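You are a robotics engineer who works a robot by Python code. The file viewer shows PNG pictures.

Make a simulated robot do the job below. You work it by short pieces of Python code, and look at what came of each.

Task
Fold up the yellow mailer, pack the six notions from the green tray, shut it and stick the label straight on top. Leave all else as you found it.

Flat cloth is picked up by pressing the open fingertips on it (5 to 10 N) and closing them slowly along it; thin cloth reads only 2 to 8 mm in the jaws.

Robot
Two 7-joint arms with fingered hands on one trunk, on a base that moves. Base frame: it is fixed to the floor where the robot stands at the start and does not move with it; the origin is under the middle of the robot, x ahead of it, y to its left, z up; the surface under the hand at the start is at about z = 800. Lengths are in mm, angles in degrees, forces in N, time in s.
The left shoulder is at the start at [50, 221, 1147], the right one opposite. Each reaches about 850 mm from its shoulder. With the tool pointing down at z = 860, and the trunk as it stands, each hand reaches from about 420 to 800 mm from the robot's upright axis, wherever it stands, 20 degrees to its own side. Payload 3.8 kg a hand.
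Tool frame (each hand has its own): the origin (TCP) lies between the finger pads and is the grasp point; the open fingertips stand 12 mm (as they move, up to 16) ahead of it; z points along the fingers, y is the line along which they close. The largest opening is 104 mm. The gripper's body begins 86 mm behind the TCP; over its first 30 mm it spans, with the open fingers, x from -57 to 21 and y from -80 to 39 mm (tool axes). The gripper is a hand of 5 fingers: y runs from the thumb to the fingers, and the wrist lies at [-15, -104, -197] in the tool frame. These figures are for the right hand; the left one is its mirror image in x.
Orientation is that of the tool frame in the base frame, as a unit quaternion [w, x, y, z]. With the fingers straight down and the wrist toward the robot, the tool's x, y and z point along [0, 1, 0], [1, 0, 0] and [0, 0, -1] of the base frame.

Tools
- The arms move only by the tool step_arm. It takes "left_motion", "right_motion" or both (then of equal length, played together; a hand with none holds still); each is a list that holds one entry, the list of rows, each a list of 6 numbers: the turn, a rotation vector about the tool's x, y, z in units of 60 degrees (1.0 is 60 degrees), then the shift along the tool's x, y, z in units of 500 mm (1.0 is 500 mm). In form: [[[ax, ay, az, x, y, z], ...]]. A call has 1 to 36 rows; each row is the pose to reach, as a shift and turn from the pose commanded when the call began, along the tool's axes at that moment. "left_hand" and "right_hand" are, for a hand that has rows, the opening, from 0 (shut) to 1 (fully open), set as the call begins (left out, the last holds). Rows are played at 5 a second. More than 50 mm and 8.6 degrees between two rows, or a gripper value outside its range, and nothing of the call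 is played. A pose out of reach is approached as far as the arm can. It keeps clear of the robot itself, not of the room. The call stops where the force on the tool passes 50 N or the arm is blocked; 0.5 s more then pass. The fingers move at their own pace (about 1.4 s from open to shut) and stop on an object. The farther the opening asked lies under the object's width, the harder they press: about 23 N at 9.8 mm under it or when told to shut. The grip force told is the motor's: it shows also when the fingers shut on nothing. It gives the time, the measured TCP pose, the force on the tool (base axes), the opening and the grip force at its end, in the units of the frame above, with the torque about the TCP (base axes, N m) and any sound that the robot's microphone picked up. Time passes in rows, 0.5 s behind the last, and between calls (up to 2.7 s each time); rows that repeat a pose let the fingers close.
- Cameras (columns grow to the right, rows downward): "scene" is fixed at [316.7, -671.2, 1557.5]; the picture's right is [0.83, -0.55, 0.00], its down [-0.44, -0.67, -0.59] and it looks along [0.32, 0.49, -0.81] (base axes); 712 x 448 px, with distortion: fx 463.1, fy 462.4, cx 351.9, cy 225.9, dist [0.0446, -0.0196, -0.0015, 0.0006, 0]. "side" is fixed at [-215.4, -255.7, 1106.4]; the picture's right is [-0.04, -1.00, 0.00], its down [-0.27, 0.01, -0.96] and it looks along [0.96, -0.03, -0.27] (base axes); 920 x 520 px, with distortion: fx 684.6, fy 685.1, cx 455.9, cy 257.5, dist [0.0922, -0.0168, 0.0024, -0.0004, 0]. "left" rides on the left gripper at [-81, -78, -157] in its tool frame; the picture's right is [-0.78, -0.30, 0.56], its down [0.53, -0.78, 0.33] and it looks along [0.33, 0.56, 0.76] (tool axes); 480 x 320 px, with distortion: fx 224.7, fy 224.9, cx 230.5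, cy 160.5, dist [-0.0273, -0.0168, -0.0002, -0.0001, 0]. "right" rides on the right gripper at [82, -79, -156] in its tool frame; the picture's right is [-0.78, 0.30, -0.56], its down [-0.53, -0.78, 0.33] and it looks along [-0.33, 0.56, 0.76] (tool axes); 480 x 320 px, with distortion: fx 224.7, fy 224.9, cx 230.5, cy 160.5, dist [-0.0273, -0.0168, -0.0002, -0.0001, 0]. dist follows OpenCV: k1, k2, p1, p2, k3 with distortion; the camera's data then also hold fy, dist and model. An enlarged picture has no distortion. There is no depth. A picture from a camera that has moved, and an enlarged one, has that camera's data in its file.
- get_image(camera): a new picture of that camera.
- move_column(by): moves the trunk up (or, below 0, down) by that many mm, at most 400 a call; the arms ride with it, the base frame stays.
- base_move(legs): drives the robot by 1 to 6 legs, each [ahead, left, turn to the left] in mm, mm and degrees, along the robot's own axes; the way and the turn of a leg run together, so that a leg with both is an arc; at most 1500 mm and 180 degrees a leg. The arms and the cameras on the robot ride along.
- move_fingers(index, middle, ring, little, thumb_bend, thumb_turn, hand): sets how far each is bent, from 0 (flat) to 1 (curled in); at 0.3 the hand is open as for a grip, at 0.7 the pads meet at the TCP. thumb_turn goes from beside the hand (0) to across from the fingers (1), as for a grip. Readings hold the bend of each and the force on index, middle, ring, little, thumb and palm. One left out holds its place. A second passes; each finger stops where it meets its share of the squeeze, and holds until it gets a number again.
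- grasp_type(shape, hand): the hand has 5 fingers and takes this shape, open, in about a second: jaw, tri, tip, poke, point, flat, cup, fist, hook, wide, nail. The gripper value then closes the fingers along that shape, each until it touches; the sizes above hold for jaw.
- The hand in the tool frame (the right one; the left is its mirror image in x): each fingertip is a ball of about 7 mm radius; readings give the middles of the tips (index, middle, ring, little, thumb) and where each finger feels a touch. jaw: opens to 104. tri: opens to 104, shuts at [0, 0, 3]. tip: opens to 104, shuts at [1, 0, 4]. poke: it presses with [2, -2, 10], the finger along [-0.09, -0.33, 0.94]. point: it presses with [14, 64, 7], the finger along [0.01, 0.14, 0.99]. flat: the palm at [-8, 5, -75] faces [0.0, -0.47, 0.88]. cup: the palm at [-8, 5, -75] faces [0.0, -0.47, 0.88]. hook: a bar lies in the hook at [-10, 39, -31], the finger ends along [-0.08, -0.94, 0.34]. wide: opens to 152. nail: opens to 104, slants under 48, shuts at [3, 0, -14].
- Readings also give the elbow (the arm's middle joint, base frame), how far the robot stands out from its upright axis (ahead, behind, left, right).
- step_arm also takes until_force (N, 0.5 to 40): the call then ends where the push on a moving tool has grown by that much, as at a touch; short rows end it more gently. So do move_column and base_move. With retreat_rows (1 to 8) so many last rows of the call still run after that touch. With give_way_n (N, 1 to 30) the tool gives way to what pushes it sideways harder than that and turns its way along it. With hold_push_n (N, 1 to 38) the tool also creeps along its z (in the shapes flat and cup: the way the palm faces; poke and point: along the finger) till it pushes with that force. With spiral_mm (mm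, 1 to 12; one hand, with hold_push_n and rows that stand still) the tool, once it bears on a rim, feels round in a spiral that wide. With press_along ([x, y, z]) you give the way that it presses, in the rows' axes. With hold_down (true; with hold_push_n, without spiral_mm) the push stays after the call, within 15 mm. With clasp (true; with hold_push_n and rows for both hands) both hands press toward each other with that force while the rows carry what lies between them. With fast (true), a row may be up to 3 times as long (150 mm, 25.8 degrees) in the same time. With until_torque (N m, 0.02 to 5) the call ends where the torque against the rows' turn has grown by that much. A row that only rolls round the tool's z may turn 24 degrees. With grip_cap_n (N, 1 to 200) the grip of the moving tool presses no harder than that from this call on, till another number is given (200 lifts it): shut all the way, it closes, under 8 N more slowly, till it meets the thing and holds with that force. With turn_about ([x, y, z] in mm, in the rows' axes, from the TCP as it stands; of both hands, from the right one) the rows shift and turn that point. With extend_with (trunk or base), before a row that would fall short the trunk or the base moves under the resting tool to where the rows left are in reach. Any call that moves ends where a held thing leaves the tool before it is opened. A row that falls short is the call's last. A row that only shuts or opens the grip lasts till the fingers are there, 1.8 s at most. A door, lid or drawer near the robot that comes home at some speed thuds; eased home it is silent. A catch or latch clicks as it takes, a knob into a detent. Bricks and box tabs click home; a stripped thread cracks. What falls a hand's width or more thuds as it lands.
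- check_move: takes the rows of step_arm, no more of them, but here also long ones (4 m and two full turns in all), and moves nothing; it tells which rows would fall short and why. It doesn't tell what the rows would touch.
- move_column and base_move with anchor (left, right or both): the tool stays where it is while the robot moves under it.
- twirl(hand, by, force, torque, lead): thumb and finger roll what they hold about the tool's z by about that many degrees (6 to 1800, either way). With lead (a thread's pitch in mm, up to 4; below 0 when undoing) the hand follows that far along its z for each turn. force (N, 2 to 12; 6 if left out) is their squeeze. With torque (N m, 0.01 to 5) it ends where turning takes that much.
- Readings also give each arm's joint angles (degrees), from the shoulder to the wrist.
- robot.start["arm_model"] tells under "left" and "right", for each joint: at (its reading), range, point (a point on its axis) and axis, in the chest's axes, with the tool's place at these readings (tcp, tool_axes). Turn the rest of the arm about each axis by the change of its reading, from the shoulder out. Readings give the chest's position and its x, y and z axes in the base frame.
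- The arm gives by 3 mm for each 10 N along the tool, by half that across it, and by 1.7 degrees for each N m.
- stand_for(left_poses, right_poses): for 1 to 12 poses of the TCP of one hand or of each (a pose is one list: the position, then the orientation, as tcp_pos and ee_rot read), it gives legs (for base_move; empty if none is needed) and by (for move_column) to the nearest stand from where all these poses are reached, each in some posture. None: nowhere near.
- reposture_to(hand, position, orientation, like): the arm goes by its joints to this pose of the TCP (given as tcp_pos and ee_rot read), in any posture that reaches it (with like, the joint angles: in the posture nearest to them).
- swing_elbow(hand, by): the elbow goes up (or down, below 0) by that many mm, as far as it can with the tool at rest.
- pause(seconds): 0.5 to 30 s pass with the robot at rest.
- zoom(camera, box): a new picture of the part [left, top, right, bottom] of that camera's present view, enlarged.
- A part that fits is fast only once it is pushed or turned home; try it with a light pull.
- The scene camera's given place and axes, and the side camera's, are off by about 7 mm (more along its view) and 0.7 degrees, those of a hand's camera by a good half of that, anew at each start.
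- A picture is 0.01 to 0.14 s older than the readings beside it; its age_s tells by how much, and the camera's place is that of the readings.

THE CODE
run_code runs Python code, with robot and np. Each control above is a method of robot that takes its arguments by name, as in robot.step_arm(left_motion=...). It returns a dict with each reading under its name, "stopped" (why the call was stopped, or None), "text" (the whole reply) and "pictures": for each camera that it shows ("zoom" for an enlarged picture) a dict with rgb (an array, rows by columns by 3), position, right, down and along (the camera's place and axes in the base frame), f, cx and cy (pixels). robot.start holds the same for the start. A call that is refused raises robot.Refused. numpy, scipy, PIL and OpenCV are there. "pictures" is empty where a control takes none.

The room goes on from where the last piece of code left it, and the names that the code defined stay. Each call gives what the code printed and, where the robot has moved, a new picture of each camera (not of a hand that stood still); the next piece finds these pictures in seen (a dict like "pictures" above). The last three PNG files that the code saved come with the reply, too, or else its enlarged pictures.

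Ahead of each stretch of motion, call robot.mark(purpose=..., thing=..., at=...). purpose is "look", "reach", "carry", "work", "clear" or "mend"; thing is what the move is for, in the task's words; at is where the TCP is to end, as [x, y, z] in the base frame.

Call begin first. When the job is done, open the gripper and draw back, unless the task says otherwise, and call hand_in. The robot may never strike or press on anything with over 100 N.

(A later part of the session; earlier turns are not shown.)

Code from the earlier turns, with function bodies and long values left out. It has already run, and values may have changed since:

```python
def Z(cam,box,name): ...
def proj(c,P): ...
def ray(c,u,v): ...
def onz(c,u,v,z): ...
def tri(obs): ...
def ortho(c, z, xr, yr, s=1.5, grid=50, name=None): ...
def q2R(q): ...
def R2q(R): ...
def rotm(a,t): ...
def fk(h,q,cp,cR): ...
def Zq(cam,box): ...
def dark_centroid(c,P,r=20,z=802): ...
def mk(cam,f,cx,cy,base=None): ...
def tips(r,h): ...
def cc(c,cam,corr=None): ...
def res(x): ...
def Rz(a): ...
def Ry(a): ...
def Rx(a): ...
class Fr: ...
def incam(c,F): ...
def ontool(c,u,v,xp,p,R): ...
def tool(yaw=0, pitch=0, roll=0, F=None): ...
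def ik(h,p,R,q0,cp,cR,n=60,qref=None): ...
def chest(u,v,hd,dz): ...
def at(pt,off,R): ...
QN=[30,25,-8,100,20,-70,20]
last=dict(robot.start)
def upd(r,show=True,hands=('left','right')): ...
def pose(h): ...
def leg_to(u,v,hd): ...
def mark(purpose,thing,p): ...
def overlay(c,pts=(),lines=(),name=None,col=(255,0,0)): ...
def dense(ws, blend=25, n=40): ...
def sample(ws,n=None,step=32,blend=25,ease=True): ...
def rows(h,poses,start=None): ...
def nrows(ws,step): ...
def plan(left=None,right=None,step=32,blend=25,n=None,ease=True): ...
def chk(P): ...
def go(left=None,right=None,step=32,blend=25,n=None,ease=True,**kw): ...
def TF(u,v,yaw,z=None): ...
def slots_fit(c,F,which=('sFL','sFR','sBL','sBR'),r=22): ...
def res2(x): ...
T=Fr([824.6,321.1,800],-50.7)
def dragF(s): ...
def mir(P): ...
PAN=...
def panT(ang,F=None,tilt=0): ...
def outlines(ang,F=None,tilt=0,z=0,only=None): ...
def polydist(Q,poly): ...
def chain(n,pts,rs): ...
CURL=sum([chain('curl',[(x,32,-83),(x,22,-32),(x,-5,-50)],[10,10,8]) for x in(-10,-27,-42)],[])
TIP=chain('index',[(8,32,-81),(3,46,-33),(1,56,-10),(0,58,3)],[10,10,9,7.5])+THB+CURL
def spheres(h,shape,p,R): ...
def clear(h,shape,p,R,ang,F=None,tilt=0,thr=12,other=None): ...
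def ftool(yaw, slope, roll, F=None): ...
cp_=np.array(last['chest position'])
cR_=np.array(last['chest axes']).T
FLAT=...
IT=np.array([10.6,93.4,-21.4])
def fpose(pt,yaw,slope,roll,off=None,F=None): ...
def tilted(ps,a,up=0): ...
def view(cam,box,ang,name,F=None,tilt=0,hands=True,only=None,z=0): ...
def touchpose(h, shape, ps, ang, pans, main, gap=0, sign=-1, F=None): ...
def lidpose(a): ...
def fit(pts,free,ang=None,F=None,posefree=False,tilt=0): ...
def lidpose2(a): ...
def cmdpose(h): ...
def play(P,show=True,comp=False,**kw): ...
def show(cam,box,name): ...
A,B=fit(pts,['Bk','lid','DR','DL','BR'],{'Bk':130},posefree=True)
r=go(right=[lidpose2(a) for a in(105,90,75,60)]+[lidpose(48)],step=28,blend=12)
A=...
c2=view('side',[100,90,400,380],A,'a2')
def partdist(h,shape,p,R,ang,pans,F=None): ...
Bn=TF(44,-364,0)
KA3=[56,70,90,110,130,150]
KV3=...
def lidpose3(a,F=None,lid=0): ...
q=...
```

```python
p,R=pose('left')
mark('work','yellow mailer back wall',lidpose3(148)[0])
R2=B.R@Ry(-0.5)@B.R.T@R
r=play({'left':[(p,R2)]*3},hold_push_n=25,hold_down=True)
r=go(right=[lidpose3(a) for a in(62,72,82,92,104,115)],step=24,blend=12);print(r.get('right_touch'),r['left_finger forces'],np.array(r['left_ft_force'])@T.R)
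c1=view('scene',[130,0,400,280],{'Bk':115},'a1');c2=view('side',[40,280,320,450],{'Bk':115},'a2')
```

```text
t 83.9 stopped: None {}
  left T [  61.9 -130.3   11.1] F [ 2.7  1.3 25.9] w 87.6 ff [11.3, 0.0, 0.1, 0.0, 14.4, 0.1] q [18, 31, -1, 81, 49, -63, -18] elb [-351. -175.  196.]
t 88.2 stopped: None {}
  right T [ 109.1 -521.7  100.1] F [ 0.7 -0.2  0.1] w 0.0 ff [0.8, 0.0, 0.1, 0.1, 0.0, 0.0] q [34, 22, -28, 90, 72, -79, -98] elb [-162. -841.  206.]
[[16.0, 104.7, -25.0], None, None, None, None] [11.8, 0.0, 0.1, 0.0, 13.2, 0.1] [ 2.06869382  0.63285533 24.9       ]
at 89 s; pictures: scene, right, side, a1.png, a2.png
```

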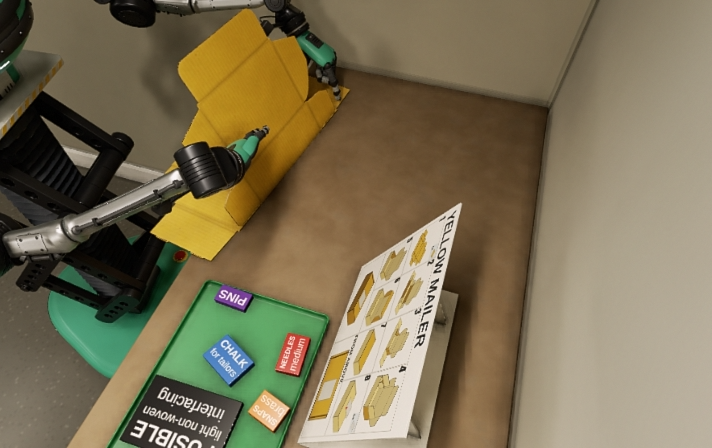

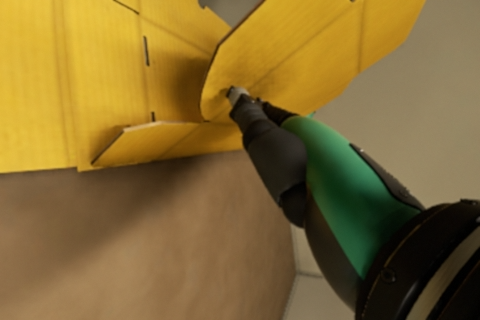

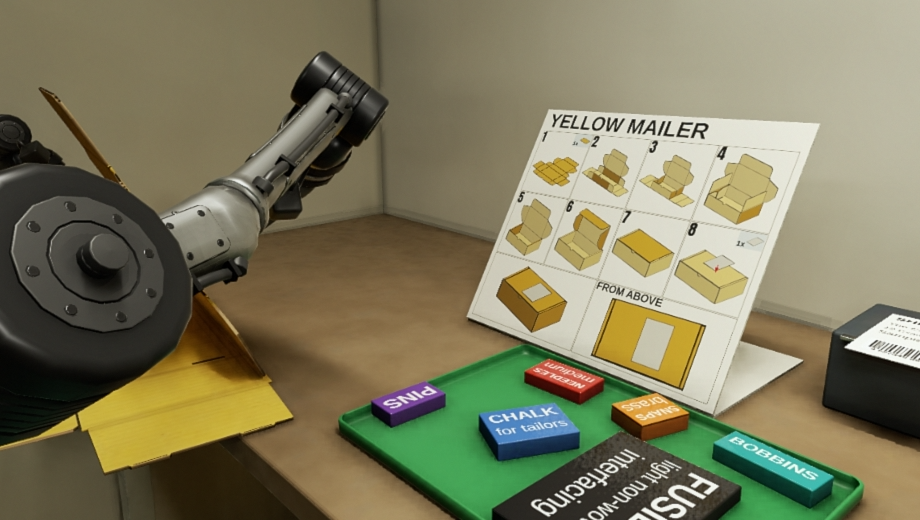

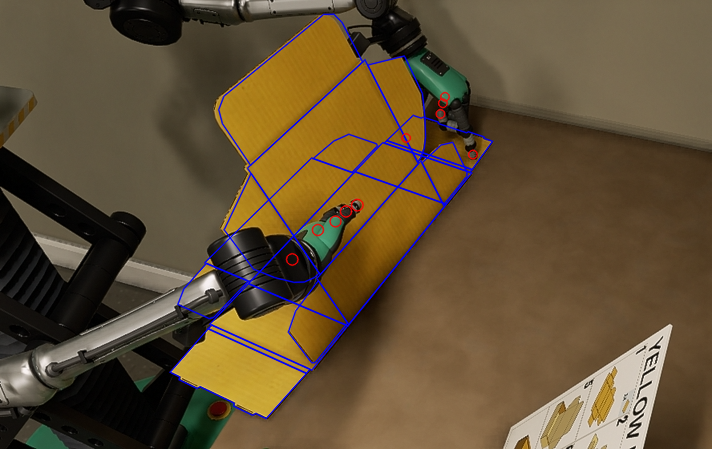

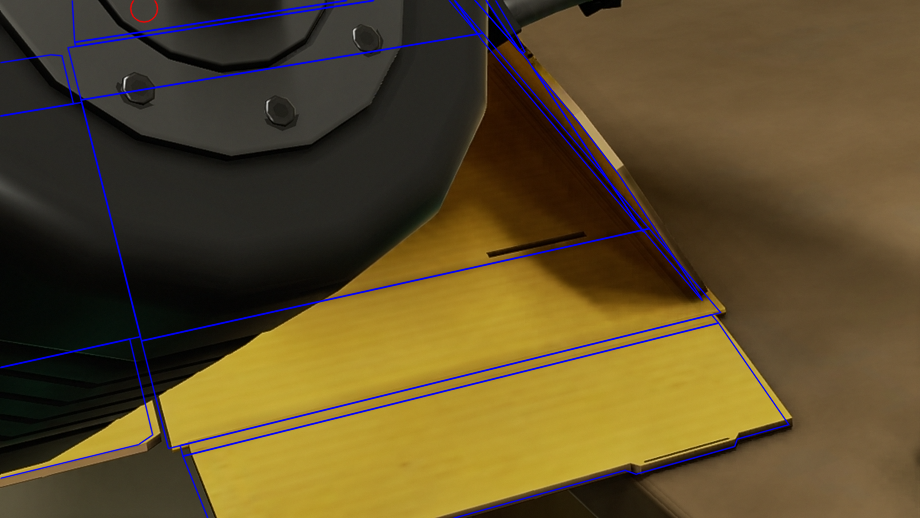

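```python
r=go(right=[lidpose3(a) for a in(125,135,142,149)],step=20,blend=10);print(r.get('right_touch'),r['left_finger forces'],np.array(r['left_ft_force'])@T.R)
c1=view('scene',[100,30,370,280],{'Bk':148},'a1');c2=view('side',[40,280,320,450],{'Bk':148},'a2');c3=view('right',[20,0,340,230],{'Bk':148},'a3')
```

```text
t 93.5 stopped: None {}
  right T [  18.7 -541.8   51.6] F [ 2.9 -3.2  3.8] w 0.0 ff [5.1, 0.5, 0.0, 0.0, 0.1, 0.0] q [23, 24, -30, 101, 61, -83, -59] elb [-202. -853.  184.]
[[13.7, 98.4, -21.7], [-8.7, 104.5, -10.4], None, None, None] [11.9, 0.0, 0.0, 0.0, 12.8, 0.0] [ 1.63248156  0.73143964 25.1       ]
at 95 s; pictures: scene, right, side, a1.png, a2.png, a3.png
```

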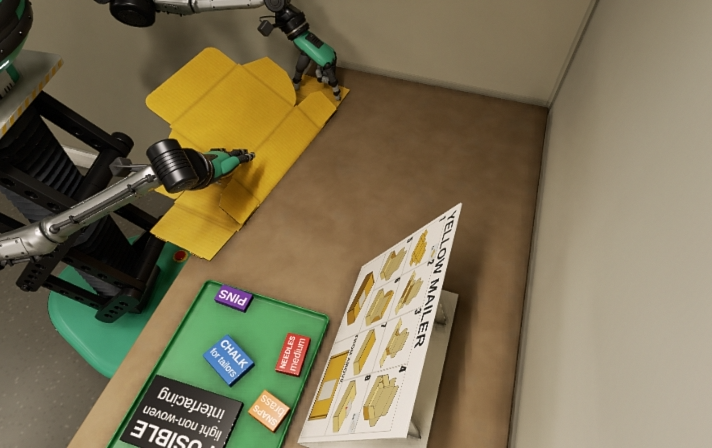

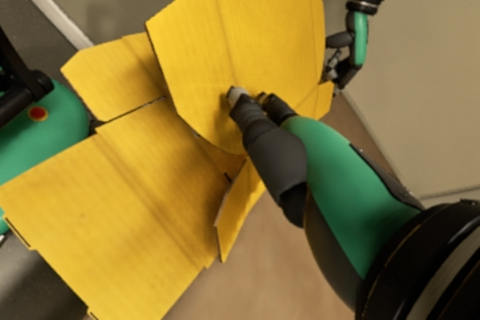

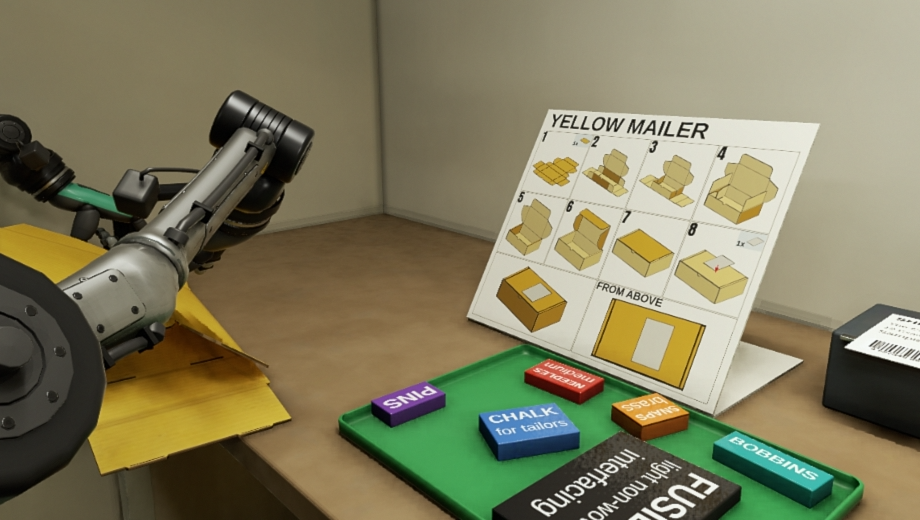

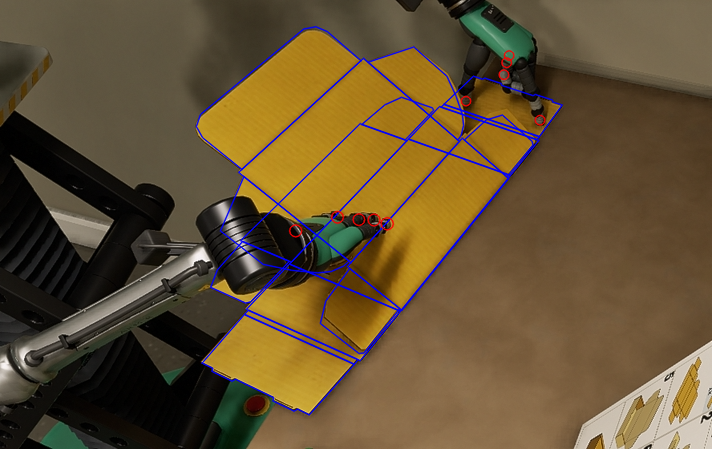

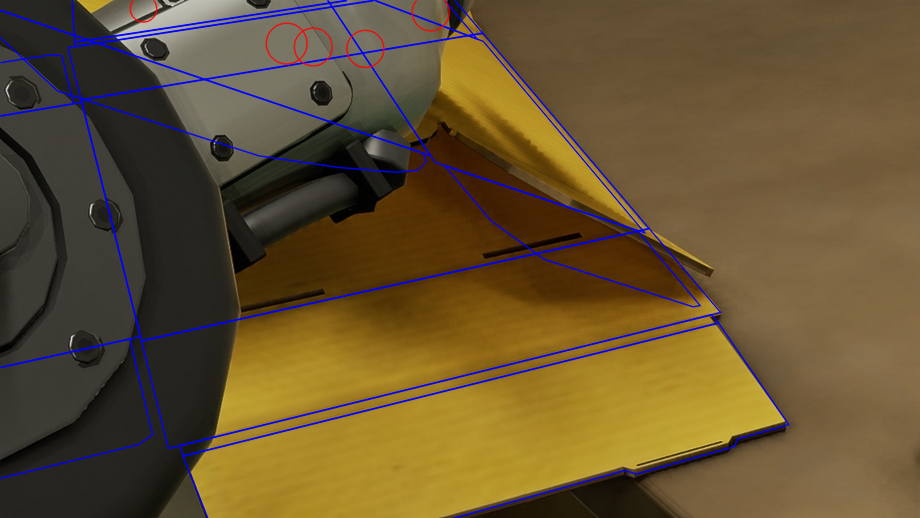

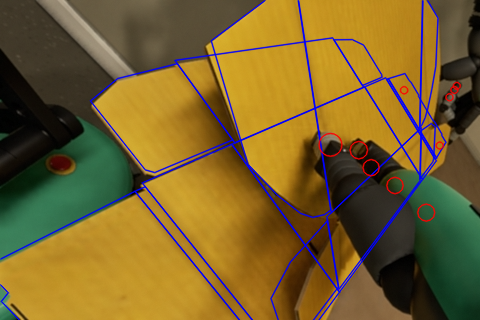

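```python
c4=show('right',[170,130,320,280],'a1');c5=show('left',[150,0,480,260],'a2');c6=show('scene',[190,70,370,240],'a3')
```

```text
at 97 s; pictures: a1.png, a2.png, a3.png
```

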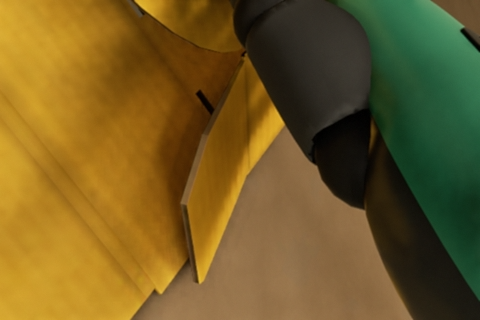

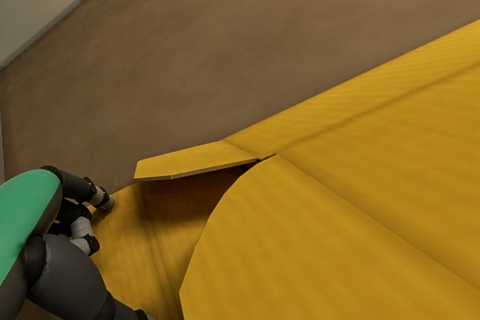

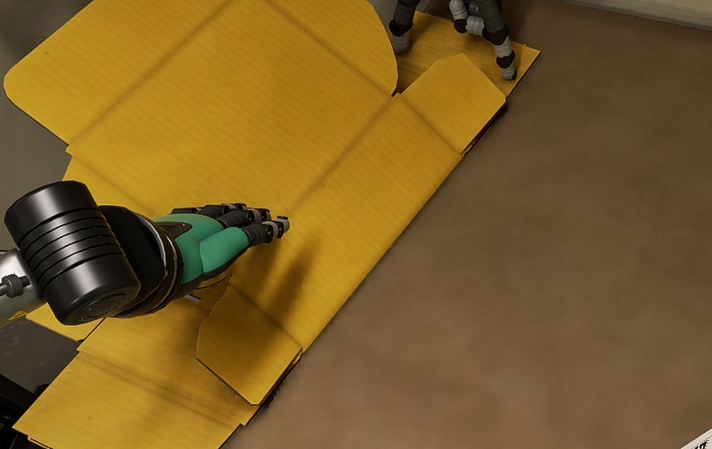

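```python
pts=[(c6,'Bk',(158.5,125.5,-3),(394,96)),(c6,'lid',(313,-118.5,-3),(67,149)),(c6,'BR',(139.5,-201,-3),(197,357)),(c6,'BR',(87,-201,-3),(250,403)),(c6,'BL',(139.5,201,-3),(464,54)),(c6,'BL',(87,201,-3),(506,96)),(c6,'IL',(73.3,290.3),(540,52)),(c6,'IR',(-73.3,-290.3),(13,425)),
(c5,'BL',(139.5,201,-3),(137,161)),(c5,'Bk',(158.5,125.5,-3),(260,158)),(c4,'BR',(139.5,-201,-3),(187,205)),(c4,'BR',(87,-201,-3),(203,277)),(c2,'IR',(73.3,-290.3),(789,422)),(c2,'BR',(87,-201,-1.5),(710,272)),(c2,'BR',(139.5,-201,-1.5),(570,206))]
A,G=fit(pts,['Bk','lid','BR','BL'],{'Bk':140},posefree=True)
```

```text
{'Bk': 144.0, 'lid': 6.7, 'BR': -12.2, 'BL': -19.9} res [3.0, -1.4, -2.0, -0.4, -2.5, 2.3, -0.3, 2.7, 2.4, -3.4, 3.0, -3.6, 0.9, -1.4, -2.9, 3.2, -3.9, 3.8, 1.0, 2.0, -2.8, -1.4, -3.3, 2.9, -1.1, 1.9, 2.5, -4.6, 1.8, -2.5] [  14. -362.    3.] -9.2
at 97 s; pictures: none, as the robot has not moved
```

```python
for HZ in(-3,0,1.5): A,G=fit(pts,['Bk','lid','BR','BL'],{'Bk':140},posefree=True)
HZ=-1.5
mark('clear','yellow mailer back wall',lidpose3(68)[0])
r=go(right=[lidpose3(a) for a in(135,120,105,90,78,68)],step=28,blend=12);print(r.get('right_touch'),r['left_finger forces'])
c1=view('scene',[150,0,420,280],{'Bk':82},'a1');c2=view('side',[50,50,450,450],{'Bk':82},'a2')
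```

```text
{'Bk': 142.8, 'lid': 7.4, 'BR': -13.9, 'BL': -21.4} res [2.6, -0.6, -1.6, -0.4, -1.6, 2.4, 0.2, 3.1, 3.1, -2.9, 3.1, -2.5, 0.3, -1.7, -3.3, 2.8, -3.9, 3.5, 1.1, 3.5, -2.3, -1.1, -3.8, 2.5, -2.0, 2.0, 2.5, -3.7, 2.4, -2.6] [  13.2 -361.7    3. ] -9.2
{'Bk': 145.3, 'lid': 5.9, 'BR': -10.6, 'BL': -18.3} res [3.3, -2.2, -2.3, -0.5, -3.4, 2.2, -0.7, 2.3, 1.7, -4.0, 2.9, -4.7, 1.6, -1.0, -2.4, 3.7, -3.9, 4.2, 0.9, 0.4, -3.4, -1.7, -2.8, 3.3, -0.3, 1.8, 2.6, -5.5, 1.1, -2.3] [  14.7 -362.4    3. ] -9.3
{'Bk': 146.7, 'lid': 5.1, 'BR': -9.0, 'BL': -16.6} res [3.6, -3.0, -2.7, -0.6, -4.2, 2.2, -1.2, 1.9, 1.1, -4.4, 2.9, -5.8, 2.4, -0.6, -1.9, 4.1, -3.9, 4.7, 0.9, -1.0, -4.0, -1.9, -2.4, 3.7, 0.5, 1.7, 2.6, -6.3, 0.5, -2.1] [  15.5 -362.7    3. ] -9.3
t 102.2 stopped: None {}
  right T [ 191.7 -557.5   84.7] F [ 0.9  0.4 -0.5] w 95.8 ff [0.0, 0.1, 0.0, 0.0, 0.1, 0.1] q [23, 19, -14, 83, 81, -56, -119] elb [-197. -837.  180.]
None [12.2, 0.0, 0.1, 0.0, 12.9, 0.0]
at 103 s; pictures: scene, right, side, a1.png, a2.png
```

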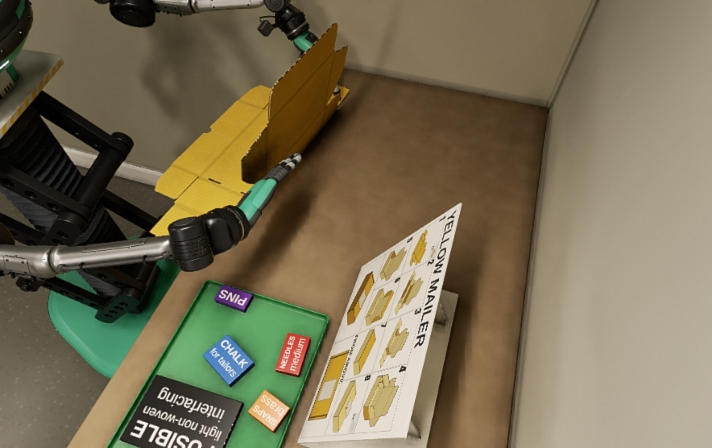

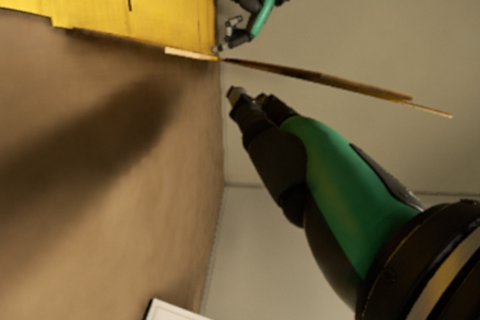

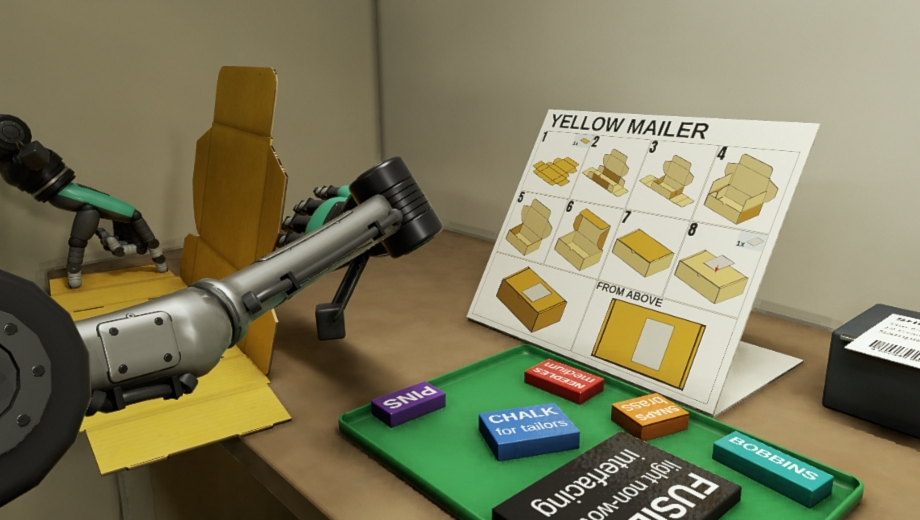

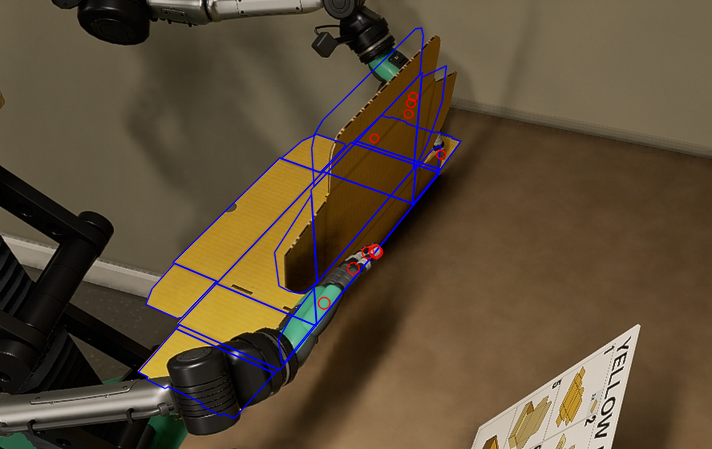

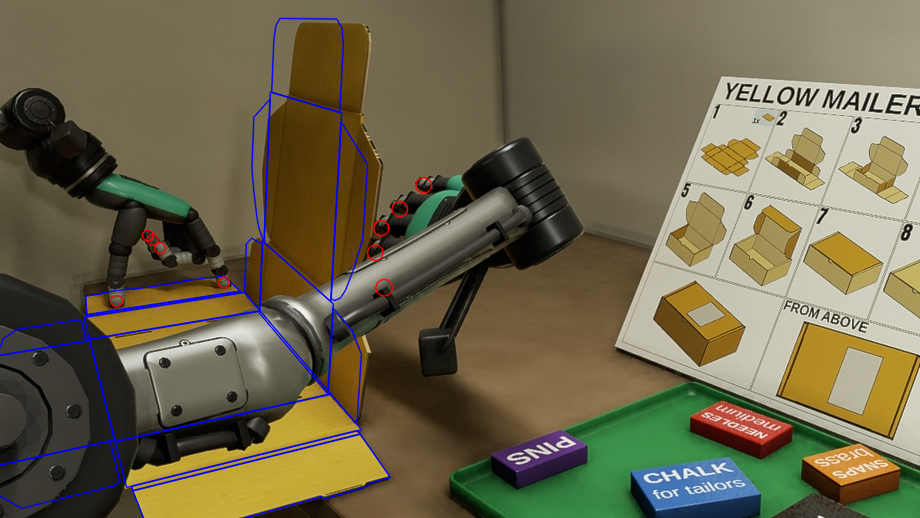

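```python
c3=show('right',[130,0,480,140],'a3')
A=fit([(c2,'lid',(313,118.5),(287,97)),(c2,'lid',(313,-118.5),(363,116)),(c2,'DR',(281.5,-187.5),(381,163)),(c2,'DL',(281.5,187.5),(268,117)),(c2,'tuck',(385,92),(302,23)),(c1,'DL',(281.5,187.5),(456,72)),(c1,'DR',(281.5,-187.5),(287,252)),(c2,'BR',(139.5,-201),(368,352))],['Bk','lid','DR','DL','tuck','BR'],{'Bk':78})
_=overlay(c3,[],outlines(A),'a1')
```

```text
{'Bk': 73.6, 'lid': 6.0, 'DR': 4.6, 'DL': 0.9, 'tuck': -0.6, 'BR': 2.5} res [1.0, -3.2, 0.1, -0.5, 0.3, 1.9, 0.2, 1.9, 0.2, -1.0, 0.4, -2.0, -3.9, 5.0, -0.1, 1.0] [  14.7 -360.6    3. ] -9.0
at 105 s; pictures: a3.png, a1.png
```

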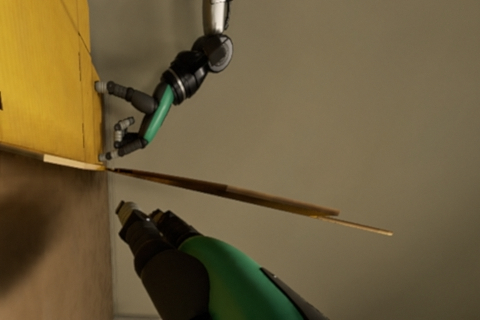

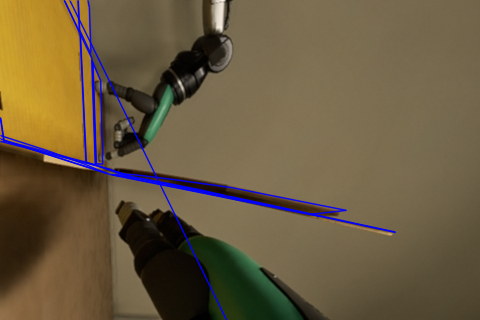

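```python
B=TF(14.3,-361.3,-9.1);A={'Bk':74,'lid':5,'DR':5}
def tipshape(w):
    # index+thumb with tips at +-(w/2+7)
    y=w/2+7;s=(59-y)/52
    return chain('index',[(8,32,-81),(3,46-20*s,-33),(1,y-3+10*s,-10),(0,y,3)],[10,10,9,7.5])+chain('thumb',[(0,-26,-88),(0,-41+10*s,-48),(0,-53+35*s,-15),(0,-y,2)],[18,14,11,8])+CURL
Lp=(B.w([16,68,9.5]),tool(-80,0,0,F=B))
for an in({**A},{**A,'F':145},{**A,'F':78,'Bk':85}):
    print(clear('left',tipshape(76),*Lp,an,thr=25))
p,R=pose('left')
Lw=[(p+[0,0,30],R),(B.w([5,150,50]),tool(-45,0,-3,F=B)),(Lp[0]+[0,0,25],Lp[1]),(Lp[0]+[0,0,6],Lp[1])]
Rw=[fpose([120,-230,125],80,20,-35),fpose([-20,-260,130],55,25,-10),fpose([-170,-150,90],35,20,0)]
P=plan(left=Lw,right=Rw,step=34,blend=30)
for i,(l,r_) in enumerate(zip(P['left'],P['right'])):
    print(i,clear('left',tipshape(90),*l,A,thr=10),clear('right',FLAT,*r_,A,thr=15,other=('left',TIP,*l)))
_=chk(P)
```

```text
{'base': (-1.0, 'index'), 'Bk': (18.4, 'curl'), 'OL': (10.3, 'thumb'), 'TABLE': (2.0, 'index')}
{'base': (-1.0, 'index'), 'F': (11.5, 'thumb'), 'Bk': (18.4, 'curl'), 'FL': (19.2, 'thumb'), 'OL': (10.3, 'thumb'), 'TABLE': (2.0, 'index')}
{'base': (-1.0, 'index'), 'Bk': (11.0, 'curl'), 'lid': (12.3, 'palm'), 'DL': (24.6, 'flange'), 'OL': (10.3, 'thumb'), 'TABLE': (2.0, 'index')}
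0 {'SL': (9.1, 'thumb'), 'IL': (1.1, 'index'), 'TABLE': (4.1, 'index'), 'WALL': (34.7, 'flange')} {'DR': (11.1, 'thumb')}
1 {'WALL': (34.8, 'flange')} {'DR': (8.8, 'thumb')}
2 {'WALL': (34.9, 'flange')} {'DR': (10.9, 'thumb')}
3 {'WALL': (35.6, 'flange')} {'DR': (9.1, 'index')}
4 {'WALL': (37.0, 'flange')} {'DR': (12.1, 'index')}
5 {'WALL': (39.0, 'flange')} {}
6 {} {}
7 {} {}
8 {} {}
9 {} {}
10 {} {}
11 {} {}
12 {} {}
13 {} {}
14 {} {}
15 {} {}
16 {} {}
17 {} {}
18 {} {}
19 {} {}
20 {'base': (7.9, 'index')} {}
21 {'base': (5.0, 'index'), 'OL': (8.7, 'thumb'), 'TABLE': (8.0, 'index')} {}
right hand would fall short: row 13, 14, 15, 16, 17, 18, 19, 20, 21, 22 (row 13: joint 4 at its end (1 is at the shoulder); short by 22.0 mm and 4.0 degrees; no clear posture reaches the last pose from here; it does with the base -71.0 mm ahead and 71.0 to the left; it does with the tool turned by [27.0, 11.0, 8.0] degrees about the base axes; with extend_with the robot looks for a place from which the rows are in reach)
left fingertips at the last pose, as now bent (base frame): [[578.0, 67.0, 801.0], [628.0, 97.0, 850.0], [641.0, 87.0, 859.0], [651.0, 80.0, 864.0], [662.0, 142.0, 802.0]]
right fingertips at the last pose, as now bent (base frame): [[341.0, 154.0, 898.0], [342.0, 128.0, 897.0], [323.0, 113.0, 897.0], [292.0, 103.0, 903.0], [312.0, 198.0, 903.0]]
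at 107 s; pictures: scene, side
```

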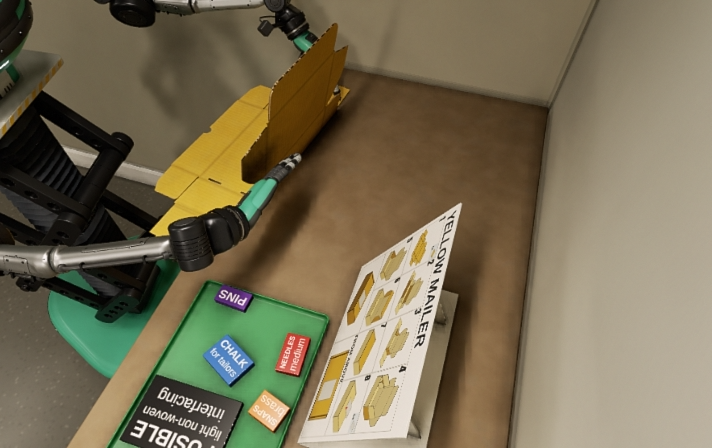

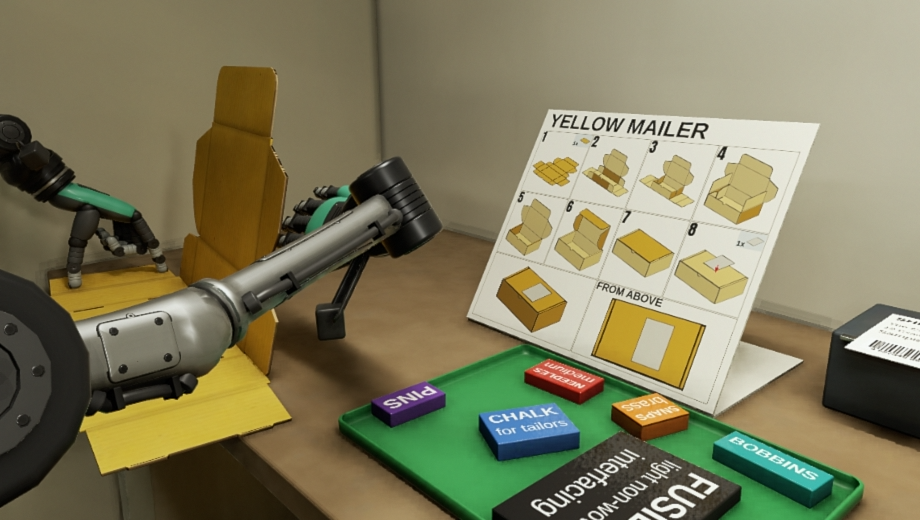

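```python
MT=np.array([-11,107,-19.]);PT0=np.array([14,63,0.])
POINT=chain('index',[(8,32,-81),(11,52,-38),(14,63,0)],[10,10,7.5])+CURL+chain('thumb',[(5,-26,-88),(8,-25,-45),(12,8,-22)],[18,14,8])
def onpan(ang,n,xy,off=-10,F=None):
    R,o=panT(ang,F)[n];return R@np.array([xy[0],xy[1],off])+o
def frontpose(a):
    r,yaw,sl=[np.interp(a,[0,45,90,150],k) for k in([66,62,58,54],[35,35,35,35],[8,18,34,52])]
    R=ftool(yaw,sl,0);ps=(onpan({'F':a},'F',(-80-r,-65))-R@MT,R)
    return touchpose('right',FLAT,ps,{'F':a},['F','FR'],'F')
def earpose(n,e,ang,K,h='right',hh=38,r=58):
    sx=1 if n[0]=='B' else -1;sy=1 if n[1]=='L' else -1
    yaw,pit,ro=[np.interp(e,K[0],k) for k in K[1:]]
    R=tool(yaw,pit,ro,F=B);an={**ang,n:e}
    return onpan(an,n,(sx*(80+hh),sy*(125.5+r)),-10.5)-R@(PT0*([1,1,1] if h=='right' else [-1,1,1])),R
Lo=('left',tipshape(76),*Lp)
for a in(0,20,45,70,90,120,146): print('F',a,clear('right',FLAT,*frontpose(a),{**A,'F':a},other=Lo))
A2={**A,'F':78}
KB=[[-10,40,90,150],[75,70,55,30],[15,8,0,-5],[10,5,0,0]]
KF=[[-10,40,90,150],[40,50,70,85],[0,0,0,0],[-10,-10,-5,0]]
for e in(-8,20,50,90,120,150): print('BR',e,clear('right',POINT,*earpose('BR',e,A2,KB),{**A2,'BR':e},other=Lo))
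for e in(-8,20,50,90,120,150): print('FR',e,clear('right',POINT,*earpose('FR',e,A2,KF),{**A2,'FR':e},other=Lo))
```

```text
F 0 {'F': (0.0, 'middle'), 'FR': (7.1, 'little')}
F 20 {'F': (0.0, 'middle'), 'FR': (3.9, 'little')}
F 45 {'F': (-0.0, 'ring'), 'FR': (4.2, 'little')}
F 70 {'F': (-0.0, 'ring'), 'FR': (4.8, 'little')}
F 90 {'F': (-0.0, 'ring'), 'FR': (6.4, 'little')}
F 120 {'F': (0.0, 'ring'), 'FR': (10.5, 'little')}
F 146 {'F': (0.0, 'middle')}
BR -8 {'BR': (-7.2, 'index')}
BR 20 {'BR': (-2.2, 'index')}
BR 50 {'BR': (0.0, 'index')}
BR 90 {'BR': (-0.0, 'index')}
BR 120 {'BR': (0.0, 'index')}
BR 150 {'BR': (0.0, 'index')}
FR -8 {'FR': (-0.3, 'index')}
FR 20 {'FR': (0.0, 'index')}
FR 50 {'FR': (0.0, 'index')}
FR 90 {'FR': (-0.0, 'index')}
FR 120 {'FR': (-0.0, 'index')}
FR 150 {'FR': (-0.0, 'index')}
at 107 s; pictures: none, as the robot has not moved
```

```python
def jawshape(w):
    y=w/2+7;s=(59-y)/52
    return (chain('index',[(8,32,-81),(7,46-18*s,-33+2*s),(6,56-38*s,-10+3*s),(6,y,3.5)],[10,10,9,7.5])+chain('thumb',[(0,-26,-88),(0,-41+14*s,-48),(0,-53+38*s,-15),(0,-y,2.5)],[18,14,11,8])
    +chain('middle',[(-10,36,-86),(-10,65-24*s,-40+8*s),(-11,68-46*s,-10+6*s),(-11,y,4)],[10,10,9,7.5])+chain('ring',[(-28,32,-83),(-28,58-22*s,-42+7*s),(-28,63-43*s,-14+5*s),(-28,y+1,0)],[10,10,9,7.5])+chain('little',[(-45,24,-80),(-44,45-22*s,-48+8*s),(-43,y,-19+7*s)],[10,10,7.5]))
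A3={**A2,'BR':90,'FR':90}
def liftpose(o):
    yaw,pit,d=[np.interp(o,[0,30,85],k) for k in([60,72,90],[62,50,25],[272,272,270])]
    R=tool(yaw,pit,0,F=B);an={**A3,'OR':o}
    return touchpose('right',POINT,(onpan(an,'IR',(-22,-d))-R@PT0,R),an,['IR'],'IR')
for o in(0,15,30,60,85): print('O',o,clear('right',POINT,*liftpose(o),{**A3,'OR':o},other=Lo))
lock=(B.w([-8,-126,28]),tool(90,0,0,F=B))
RP=[frontpose(0),frontpose(45),frontpose(90),frontpose(146),earpose('BR',-8,A2,KB),earpose('BR',150,A2,KB),earpose('FR',-8,A2,KF),earpose('FR',150,A2,KF),liftpose(0),liftpose(40),liftpose(85),lock]
def pl7(ps): return [float(x) for x in ps[0]]+R2q(ps[1])
r=robot.stand_for(left_poses=[pl7(Lp)],right_poses=[pl7(x) for x in RP]);print(r['text'])
def chest2(u,v,hd,dz=0):
    x,y,th=last['robot x, y, heading'];F0=Fr([x,y,0],th);F=Fr([*T.w([u,v,0])[:2],0],T.yaw+hd)
    return F.w(F0.l(last['chest position']))+[0,0,dz],F.R@F0.R.T@np.array(last['chest axes']).T
for stand in[(-403,-558,10.4),(-470,-540,10.4),(-490,-520,5),(-470,-520,20)]:
    c_,R_=chest2(*stand);print(stand);Fb=Fr([*T.w([stand[0],stand[1],0])[:2],800],T.yaw+stand[2])
    for h,ps in[('left',Lp)]+[('right',x) for x in RP]:
        q,e,pts=ik(h,*ps,QN,c_,R_,qref=QN);cam=ps[0]+ps[1]@np.array([90 if h=='right' else -90,-90,-170])
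        print('  ',q.round(0),round(e),'wr',Fb.l(pts[5]).round(0),'cam',Fb.l(cam).round(0))
```

```text
O 0 {'IR': (0.0, 'index')}
O 15 {'IR': (0.0, 'index')}
O 30 {'IR': (-0.0, 'index')}
O 60 {'IR': (0.0, 'index')}
O 85 {'IR': (0.0, 'index')}
legs: [[-75.0, -150.0, 0.0]]
by: -100.0
(-403, -558, 10.4)
   [ 33.  19. -16.  70.  62. -96. -88.] 0 wr [516. 277. 210.] cam [410. 281. 182.]
   [-48. -18. -26.  89.   1.  25. -34.] 0 wr [23. 28. 18.] cam [ 21. 137.   4.]
   [ -7.  20. -77. 110. -64. -65.  77.] 0 wr [ 46.  26. 115.] cam [ 41. 134.  96.]
   [ -8.  15. -66. 124. -38. -76.  50.] 0 wr [113.  21. 206.] cam [103. 127. 182.]
   [  6.  10. -56. 121. -11. -93.  40.] 0 wr [212.  18. 248.] cam [194. 122. 219.]
   [ 11.  19.  -5.  92.  66. -71. -53.] 0 wr [ 417. -297.  174.] cam [ 338. -222.  169.]
   [ 16.  10. -42. 111.  -1. -87.  33.] 0 wr [329. -31. 259.] cam [322.  74. 231.]
   [-12.  32. -55. 140. -25. -82.  36.] 0 wr [128. -73. 234.] cam [107.  25. 189.]
   [ 16.  27. -41. 117.  40. -71. -16.] 0 wr [ 327. -104.  243.] cam [238. -47. 216.]
   [-48.  31.   7. 101.  89.  -1. -45.] 550 wr [  93. -395.   33.] cam [ 116. -217.  -70.]
   [-21.  -8.  24. 112.  86. -80. -92.] 0 wr [ 223. -334.  105.] cam [ 152. -251.   96.]
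   [ -4.  24.  -7. 123.  72. -69. -52.] 0 wr [ 324. -247.  249.] cam [ 233. -189.  231.]
   [ 21.  21. -39. 105.  45. -71. -28.] 0 wr [ 376. -101.  228.] cam [281. -53. 201.]
(-470, -540, 10.4)
   [ 49.   9. -14.  44.  53. -92. -97.] 0 wr [578. 248. 210.] cam [472. 251. 182.]
   [-41. -18. -22.  92.  -3.  16. -27.] 0 wr [85. -2. 18.] cam [ 84. 107.   4.]
   [ -9.  21. -64. 112. -58. -55.  70.] 0 wr [108.  -4. 115.] cam [104. 104.  96.]
   [ -5.  16. -55. 124. -28. -72.  42.] 0 wr [176.  -9. 206.] cam [165.  97. 182.]
   [ 11.  11. -48. 117.  -3. -90.  34.] 0 wr [275. -12. 248.] cam [257.  92. 219.]
   [ 24.  16.  -2.  73.  65. -75. -61.] 0 wr [ 480. -327.  174.] cam [ 401. -252.  169.]
   [ 23.   9. -36. 102.   5. -83.  27.] 0 wr [392. -61. 259.] cam [385.  44. 231.]
   [ -7.  32. -44. 137. -12. -79.  29.] 0 wr [ 191. -102.  234.] cam [169.  -5. 189.]
   [ 21.  23. -34. 106.  46. -73. -27.] 0 wr [ 390. -134.  243.] cam [300. -77. 216.]
   [-47.  38.   2.  92.  89.  -1. -49.] 652 wr [  72. -424.    6.] cam [ 179. -247.  -70.]
   [ -8.  -3.  26. 101.  85. -82. -90.] 0 wr [ 285. -364.  105.] cam [ 215. -281.   96.]
   [  7.  19.  -3. 109.  73. -77. -57.] 0 wr [ 387. -277.  249.] cam [ 296. -219.  231.]
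   [ 26.  17. -32.  93.  49. -74. -39.] 0 wr [ 438. -131.  228.] cam [344. -83. 201.]
(-490, -520, 5)
   [ 47.  12. -12.  47.  54. -91. -94.] 0 wr [571. 279. 210.] cam [465. 272. 182.]
   [-37. -13. -24.  93.  -5.  11. -22.] 0 wr [103. -15.  18.] cam [91. 93.  4.]
   [-14.  19. -56. 113. -53. -45.  60.] 0 wr [126. -15. 115.] cam [111.  91.  96.]
   [ -3.  16. -53. 122. -21. -69.  36.] 0 wr [194. -14. 206.] cam [174.  91. 182.]
   [ 14.  10. -48. 113.   1. -88.  29.] 0 wr [293.  -8. 248.] cam [265.  94. 219.]
   [ 35.  11.  -3.  59.  62. -77. -68.] 0 wr [ 527. -302.  174.] cam [ 441. -235.  169.]
   [ 27.   7. -37.  95.   8. -80.  23.] 0 wr [414. -46. 259.] cam [397.  59. 231.]
   [ -3.  32. -42. 134.  -5. -76.  24.] 0 wr [ 218. -106.  234.] cam [187. -11. 189.]
   [ 25.  18. -34.  99.  48. -75. -34.] 0 wr [ 419. -118.  243.] cam [325. -70. 216.]
   [-38.  45.  -4.  92.  89.  -1. -49.] 595 wr [ 138. -424.   18.] cam [ 220. -251.  -70.]
   [ -0.  -0.  22.  93.  84. -83. -90.] 0 wr [ 336. -357.  105.] cam [ 259. -281.   96.]
   [ 16.  16.  -6. 100.  73. -81. -61.] 0 wr [ 429. -261.  249.] cam [ 333. -212.  231.]
   [ 31.  11. -32.  84.  50. -76. -46.] 0 wr [ 467. -111.  228.] cam [369. -71. 201.]
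(-470, -520, 20)
   [  64.   -7.   -9.   16.   41.  -85. -106.] 6 wr [600. 129. 211.] cam [501. 150. 182.]
   [-45. -19. -16.  96.   0.  19. -27.] 0 wr [ 77. -35.  18.] cam [93. 73.  4.]
   [-12.  28. -62. 117. -61. -61.  78.] 0 wr [ 99. -41. 115.] cam [113.  66.  96.]
   [-12.  23. -49. 131. -31. -72.  48.] 0 wr [165. -57. 206.] cam [172.  49. 182.]
   [  3.  19. -40. 126.  -3. -90.  38.] 0 wr [262. -76. 248.] cam [262.  29. 219.]
   [ 12.  22.  11.  83.  69. -77. -60.] 0 wr [ 412. -421.  174.] cam [ 346. -334.  169.]
   [ 14.  19. -26. 113.   7. -85.  30.] 0 wr [ 370. -144.  259.] cam [380. -39. 231.]
   [-22.  39. -32. 144. -15. -76.  36.] 0 wr [ 164. -152.  234.] cam [159. -52. 189.]
   [ 10.  36. -24. 116.  50. -69. -23.] 0 wr [ 355. -216.  243.] cam [ 277. -145.  216.]
   [-39.  34.  18. 102.  89.  -1. -47.] 450 wr [ 176. -458.   93.] cam [ 128. -292.  -70.]
   [-12.  -7.  41. 104.  87. -87. -91.] 0 wr [ 214. -425.  105.] cam [ 158. -331.   96.]
   [ -5.  18.  14. 116.  75. -80. -59.] 0 wr [ 328. -357.  249.] cam [ 248. -284.  231.]
   [ 16.  29. -23. 104.  53. -71. -35.] 0 wr [ 403. -221.  228.] cam [ 319. -158.  201.]
at 109 s; pictures: scene, side
```

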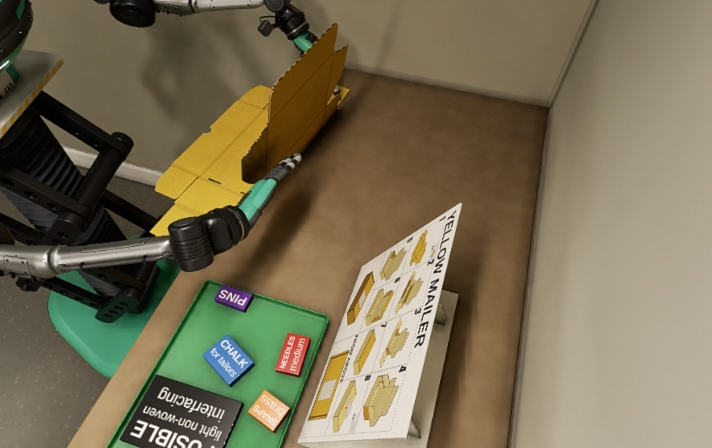

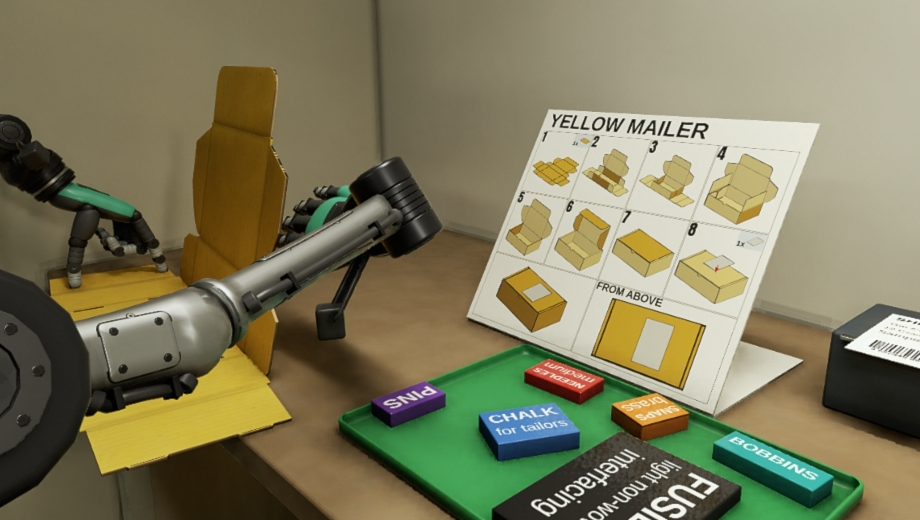

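```python
RT=np.array([-32,96,-24.])
def frontpose(a):
    r,yaw,sl,ro=[np.interp(a,[0,45,90,150],k) for k in([64,63,60,55],[62,58,52,52],[12,18,32,48],[12,22,15,0])]
    R=ftool(yaw,sl,ro);ps=(onpan({'F':a},'F',(-80-r,-45))-R@RT,R)
    return touchpose('right',FLAT,ps,{'F':a},['F'],'F')
Lp=(B.w([24,72,9.5]),tool(-52,0,0,F=B));LS=tipshape(62);Lo=('left',LS,*Lp)
for an in({**A,'F':120},{**A,'F':146}): print(clear('left',LS,*Lp,an,thr=20))
for a in(0,20,45,70,90,120,146): print('F',a,partdist('right',FLAT,*frontpose(a),{'F':a},['F']),clear('right',FLAT,*frontpose(a),{**A,'F':a},other=Lo))
def liftpose(o):
    yaw,pit,d=[np.interp(o,[0,30,85],k) for k in([50,68,90],[52,42,25],[276,274,270])]
    R=tool(yaw,pit,0,F=B);an={**A3,'OR':o}
    return touchpose('right',POINT,(onpan(an,'IR',(-30,-d))-R@PT0,R),an,['IR'],'IR')
RP=[frontpose(0),frontpose(45),frontpose(90),frontpose(146),earpose('BR',-8,A2,KB),earpose('BR',150,A2,KB),earpose('FR',-8,A2,KF),earpose('FR',150,A2,KF),liftpose(0),liftpose(40),liftpose(85),lock]
def remap(ps,stand,dz=0):
    x,y,th=last['robot x, y, heading'];F0=Fr([x,y,0],th);F=Fr([*T.w([stand[0],stand[1],0])[:2],0],T.yaw+stand[2])
    return F0.w(F.l(ps[0]))-[0,0,dz],F0.R@F.R.T@ps[1]
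for stand,dz in[((-530,-540,5),-60)]:
    c_,R_=chest2(*stand,dz);print(stand);Fb=Fr([*T.w([stand[0],stand[1],0])[:2],800],T.yaw+stand[2])
    for h,ps in[('left',Lp)]+[('right',x) for x in RP]:
        q,e,pts=ik(h,*ps,QN,c_,R_,qref=QN);cam=ps[0]+ps[1]@np.array([90 if h=='right' else -90,-90,-170])
        print('  ',q.round(0),round(e),'wr',Fb.l(pts[5]).round(0),'cam',Fb.l(cam).round(0))
```

```text
{'base': (-1.0, 'index'), 'Bk': (9.3, 'curl'), 'lid': (15.5, 'curl'), 'TABLE': (2.0, 'index')}
{'base': (-1.0, 'index'), 'F': (2.9, 'thumb'), 'Bk': (9.3, 'curl'), 'lid': (15.5, 'curl'), 'FL': (17.1, 'thumb'), 'TABLE': (2.0, 'index')}
F 0 {'index': 19.0, 'middle': 1.5, 'ring': 0.0, 'little': 5.3, 'thumb': 63.1, 'palm': 16.6, 'flange': 81.0, 'cam': 177.7} {'F': (0.0, 'ring'), 'FR': (9.3, 'little')}
F 20 {'index': 19.9, 'middle': 1.1, 'ring': 0.0, 'little': 5.3, 'thumb': 66.4, 'palm': 23.1, 'flange': 86.7, 'cam': 185.3} {'F': (0.0, 'ring')}
F 45 {'index': 20.2, 'middle': 0.4, 'ring': -0.0, 'little': 2.3, 'thumb': 68.6, 'palm': 30.5, 'flange': 93.0, 'cam': 192.8} {'F': (-0.0, 'ring')}
F 70 {'index': 27.6, 'middle': 5.9, 'ring': 0.8, 'little': -0.0, 'thumb': 74.4, 'palm': 42.3, 'flange': 103.0, 'cam': 205.0} {'F': (-0.0, 'little')}
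F 90 {'index': 31.4, 'middle': 6.9, 'ring': 0.6, 'little': -0.0, 'thumb': 79.3, 'palm': 52.8, 'flange': 112.5, 'cam': 215.6} {'F': (-0.0, 'little')}
F 120 {'index': 29.4, 'middle': 5.7, 'ring': -0.0, 'little': 1.5, 'thumb': 82.9, 'palm': 64.6, 'flange': 123.3, 'cam': 226.4} {'F': (-0.0, 'ring')}
F 146 {'index': 18.0, 'middle': 0.8, 'ring': -0.0, 'little': 7.3, 'thumb': 67.4, 'palm': 75.6, 'flange': 131.2, 'cam': 218.9} {'F': (-0.0, 'ring')}
(-530, -540, 5)
   [ 47.  15. -11.  57.  53. -83. -65.] 0 wr [570. 296. 210.] cam [480. 240. 182.]
   [ -5.  20. -47. 106.  11. -18.   9.] 0 wr [220. -59.  35.] cam [163.  35.  40.]
   [ -6.  15. -44. 119.   7. -40.  20.] 0 wr [226. -43. 123.] cam [183.  56. 142.]
   [ 10.  10. -47. 119.   5. -69.  27.] 0 wr [271. -15. 201.] cam [234.  87. 200.]
   [ 26.   7. -45. 106.  16. -85.  14.] 0 wr [353.  -3. 230.] cam [299.  88. 203.]
   [ 45.   8.  -3.  53.  59. -80. -64.] 0 wr [ 568. -285.  174.] cam [ 482. -218.  169.]
   [ 38.   2. -35.  88.  10. -85.  21.] 0 wr [456. -29. 259.] cam [439.  75. 231.]
   [ 11.  26. -42. 133.   2. -88.  21.] 0 wr [260. -89. 234.] cam [229.   6. 189.]
   [ 35.  12. -32.  93.  49. -82. -33.] 0 wr [ 461. -102.  243.] cam [366. -54. 216.]
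   [-25.  37. -14.  96.  89.  -1. -49.] 359 wr [ 198. -328.  -40.] cam [ 232. -202.  -35.]
   [  1.   8.  12. 106.  78. -73. -70.] 0 wr [ 358. -331.  136.] cam [ 285. -251.  124.]
   [ 27.  14.  -8.  97.  72. -84. -54.] 0 wr [ 463. -243.  249.] cam [ 367. -193.  231.]
   [ 41.   6. -29.  77.  49. -82. -45.] 0 wr [508. -95. 228.] cam [410. -55. 201.]
at 109 s; pictures: none, as the robot has not moved
```

```python
def chk(P,full=False):
    r=robot.check_move(**{h+'_motion':[rows(h,p)] for h,p in P.items()});t=r['text']
    print(t if full else t.split('\n')[0][:700]);return r
via1=fpose([-20,-280,130],70,25,-10);via2=fpose([-200,-120,70],62,15,10);via3=fpose([-190,-60,-20],62,12,12)
seq=[via1,via2,via3,frontpose(0),frontpose(20),frontpose(45),frontpose(90),frontpose(146),frontpose(70),earpose('FR',-8,A2,KF),earpose('FR',90,A2,KF),earpose('FR',150,A2,KF),earpose('BR',-8,A2,KB),earpose('BR',90,A2,KB),earpose('BR',150,A2,KB),liftpose(60),liftpose(30),liftpose(0),liftpose(40),liftpose(85),lock]
for stand,dz in[((-540,-530,3),-60),((-560,-530,3),-80)]:
    print(stand);chk({'right':[remap(x,stand,dz) for x in seq]});chk({'left':[remap(Lp,stand,dz)]})
```

```text
(-540, -530, 3)
every row is in reach
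every row is in reach
(-560, -530, 3)
every row is in reach
every row is in reach
at 112 s; pictures: scene, side
```

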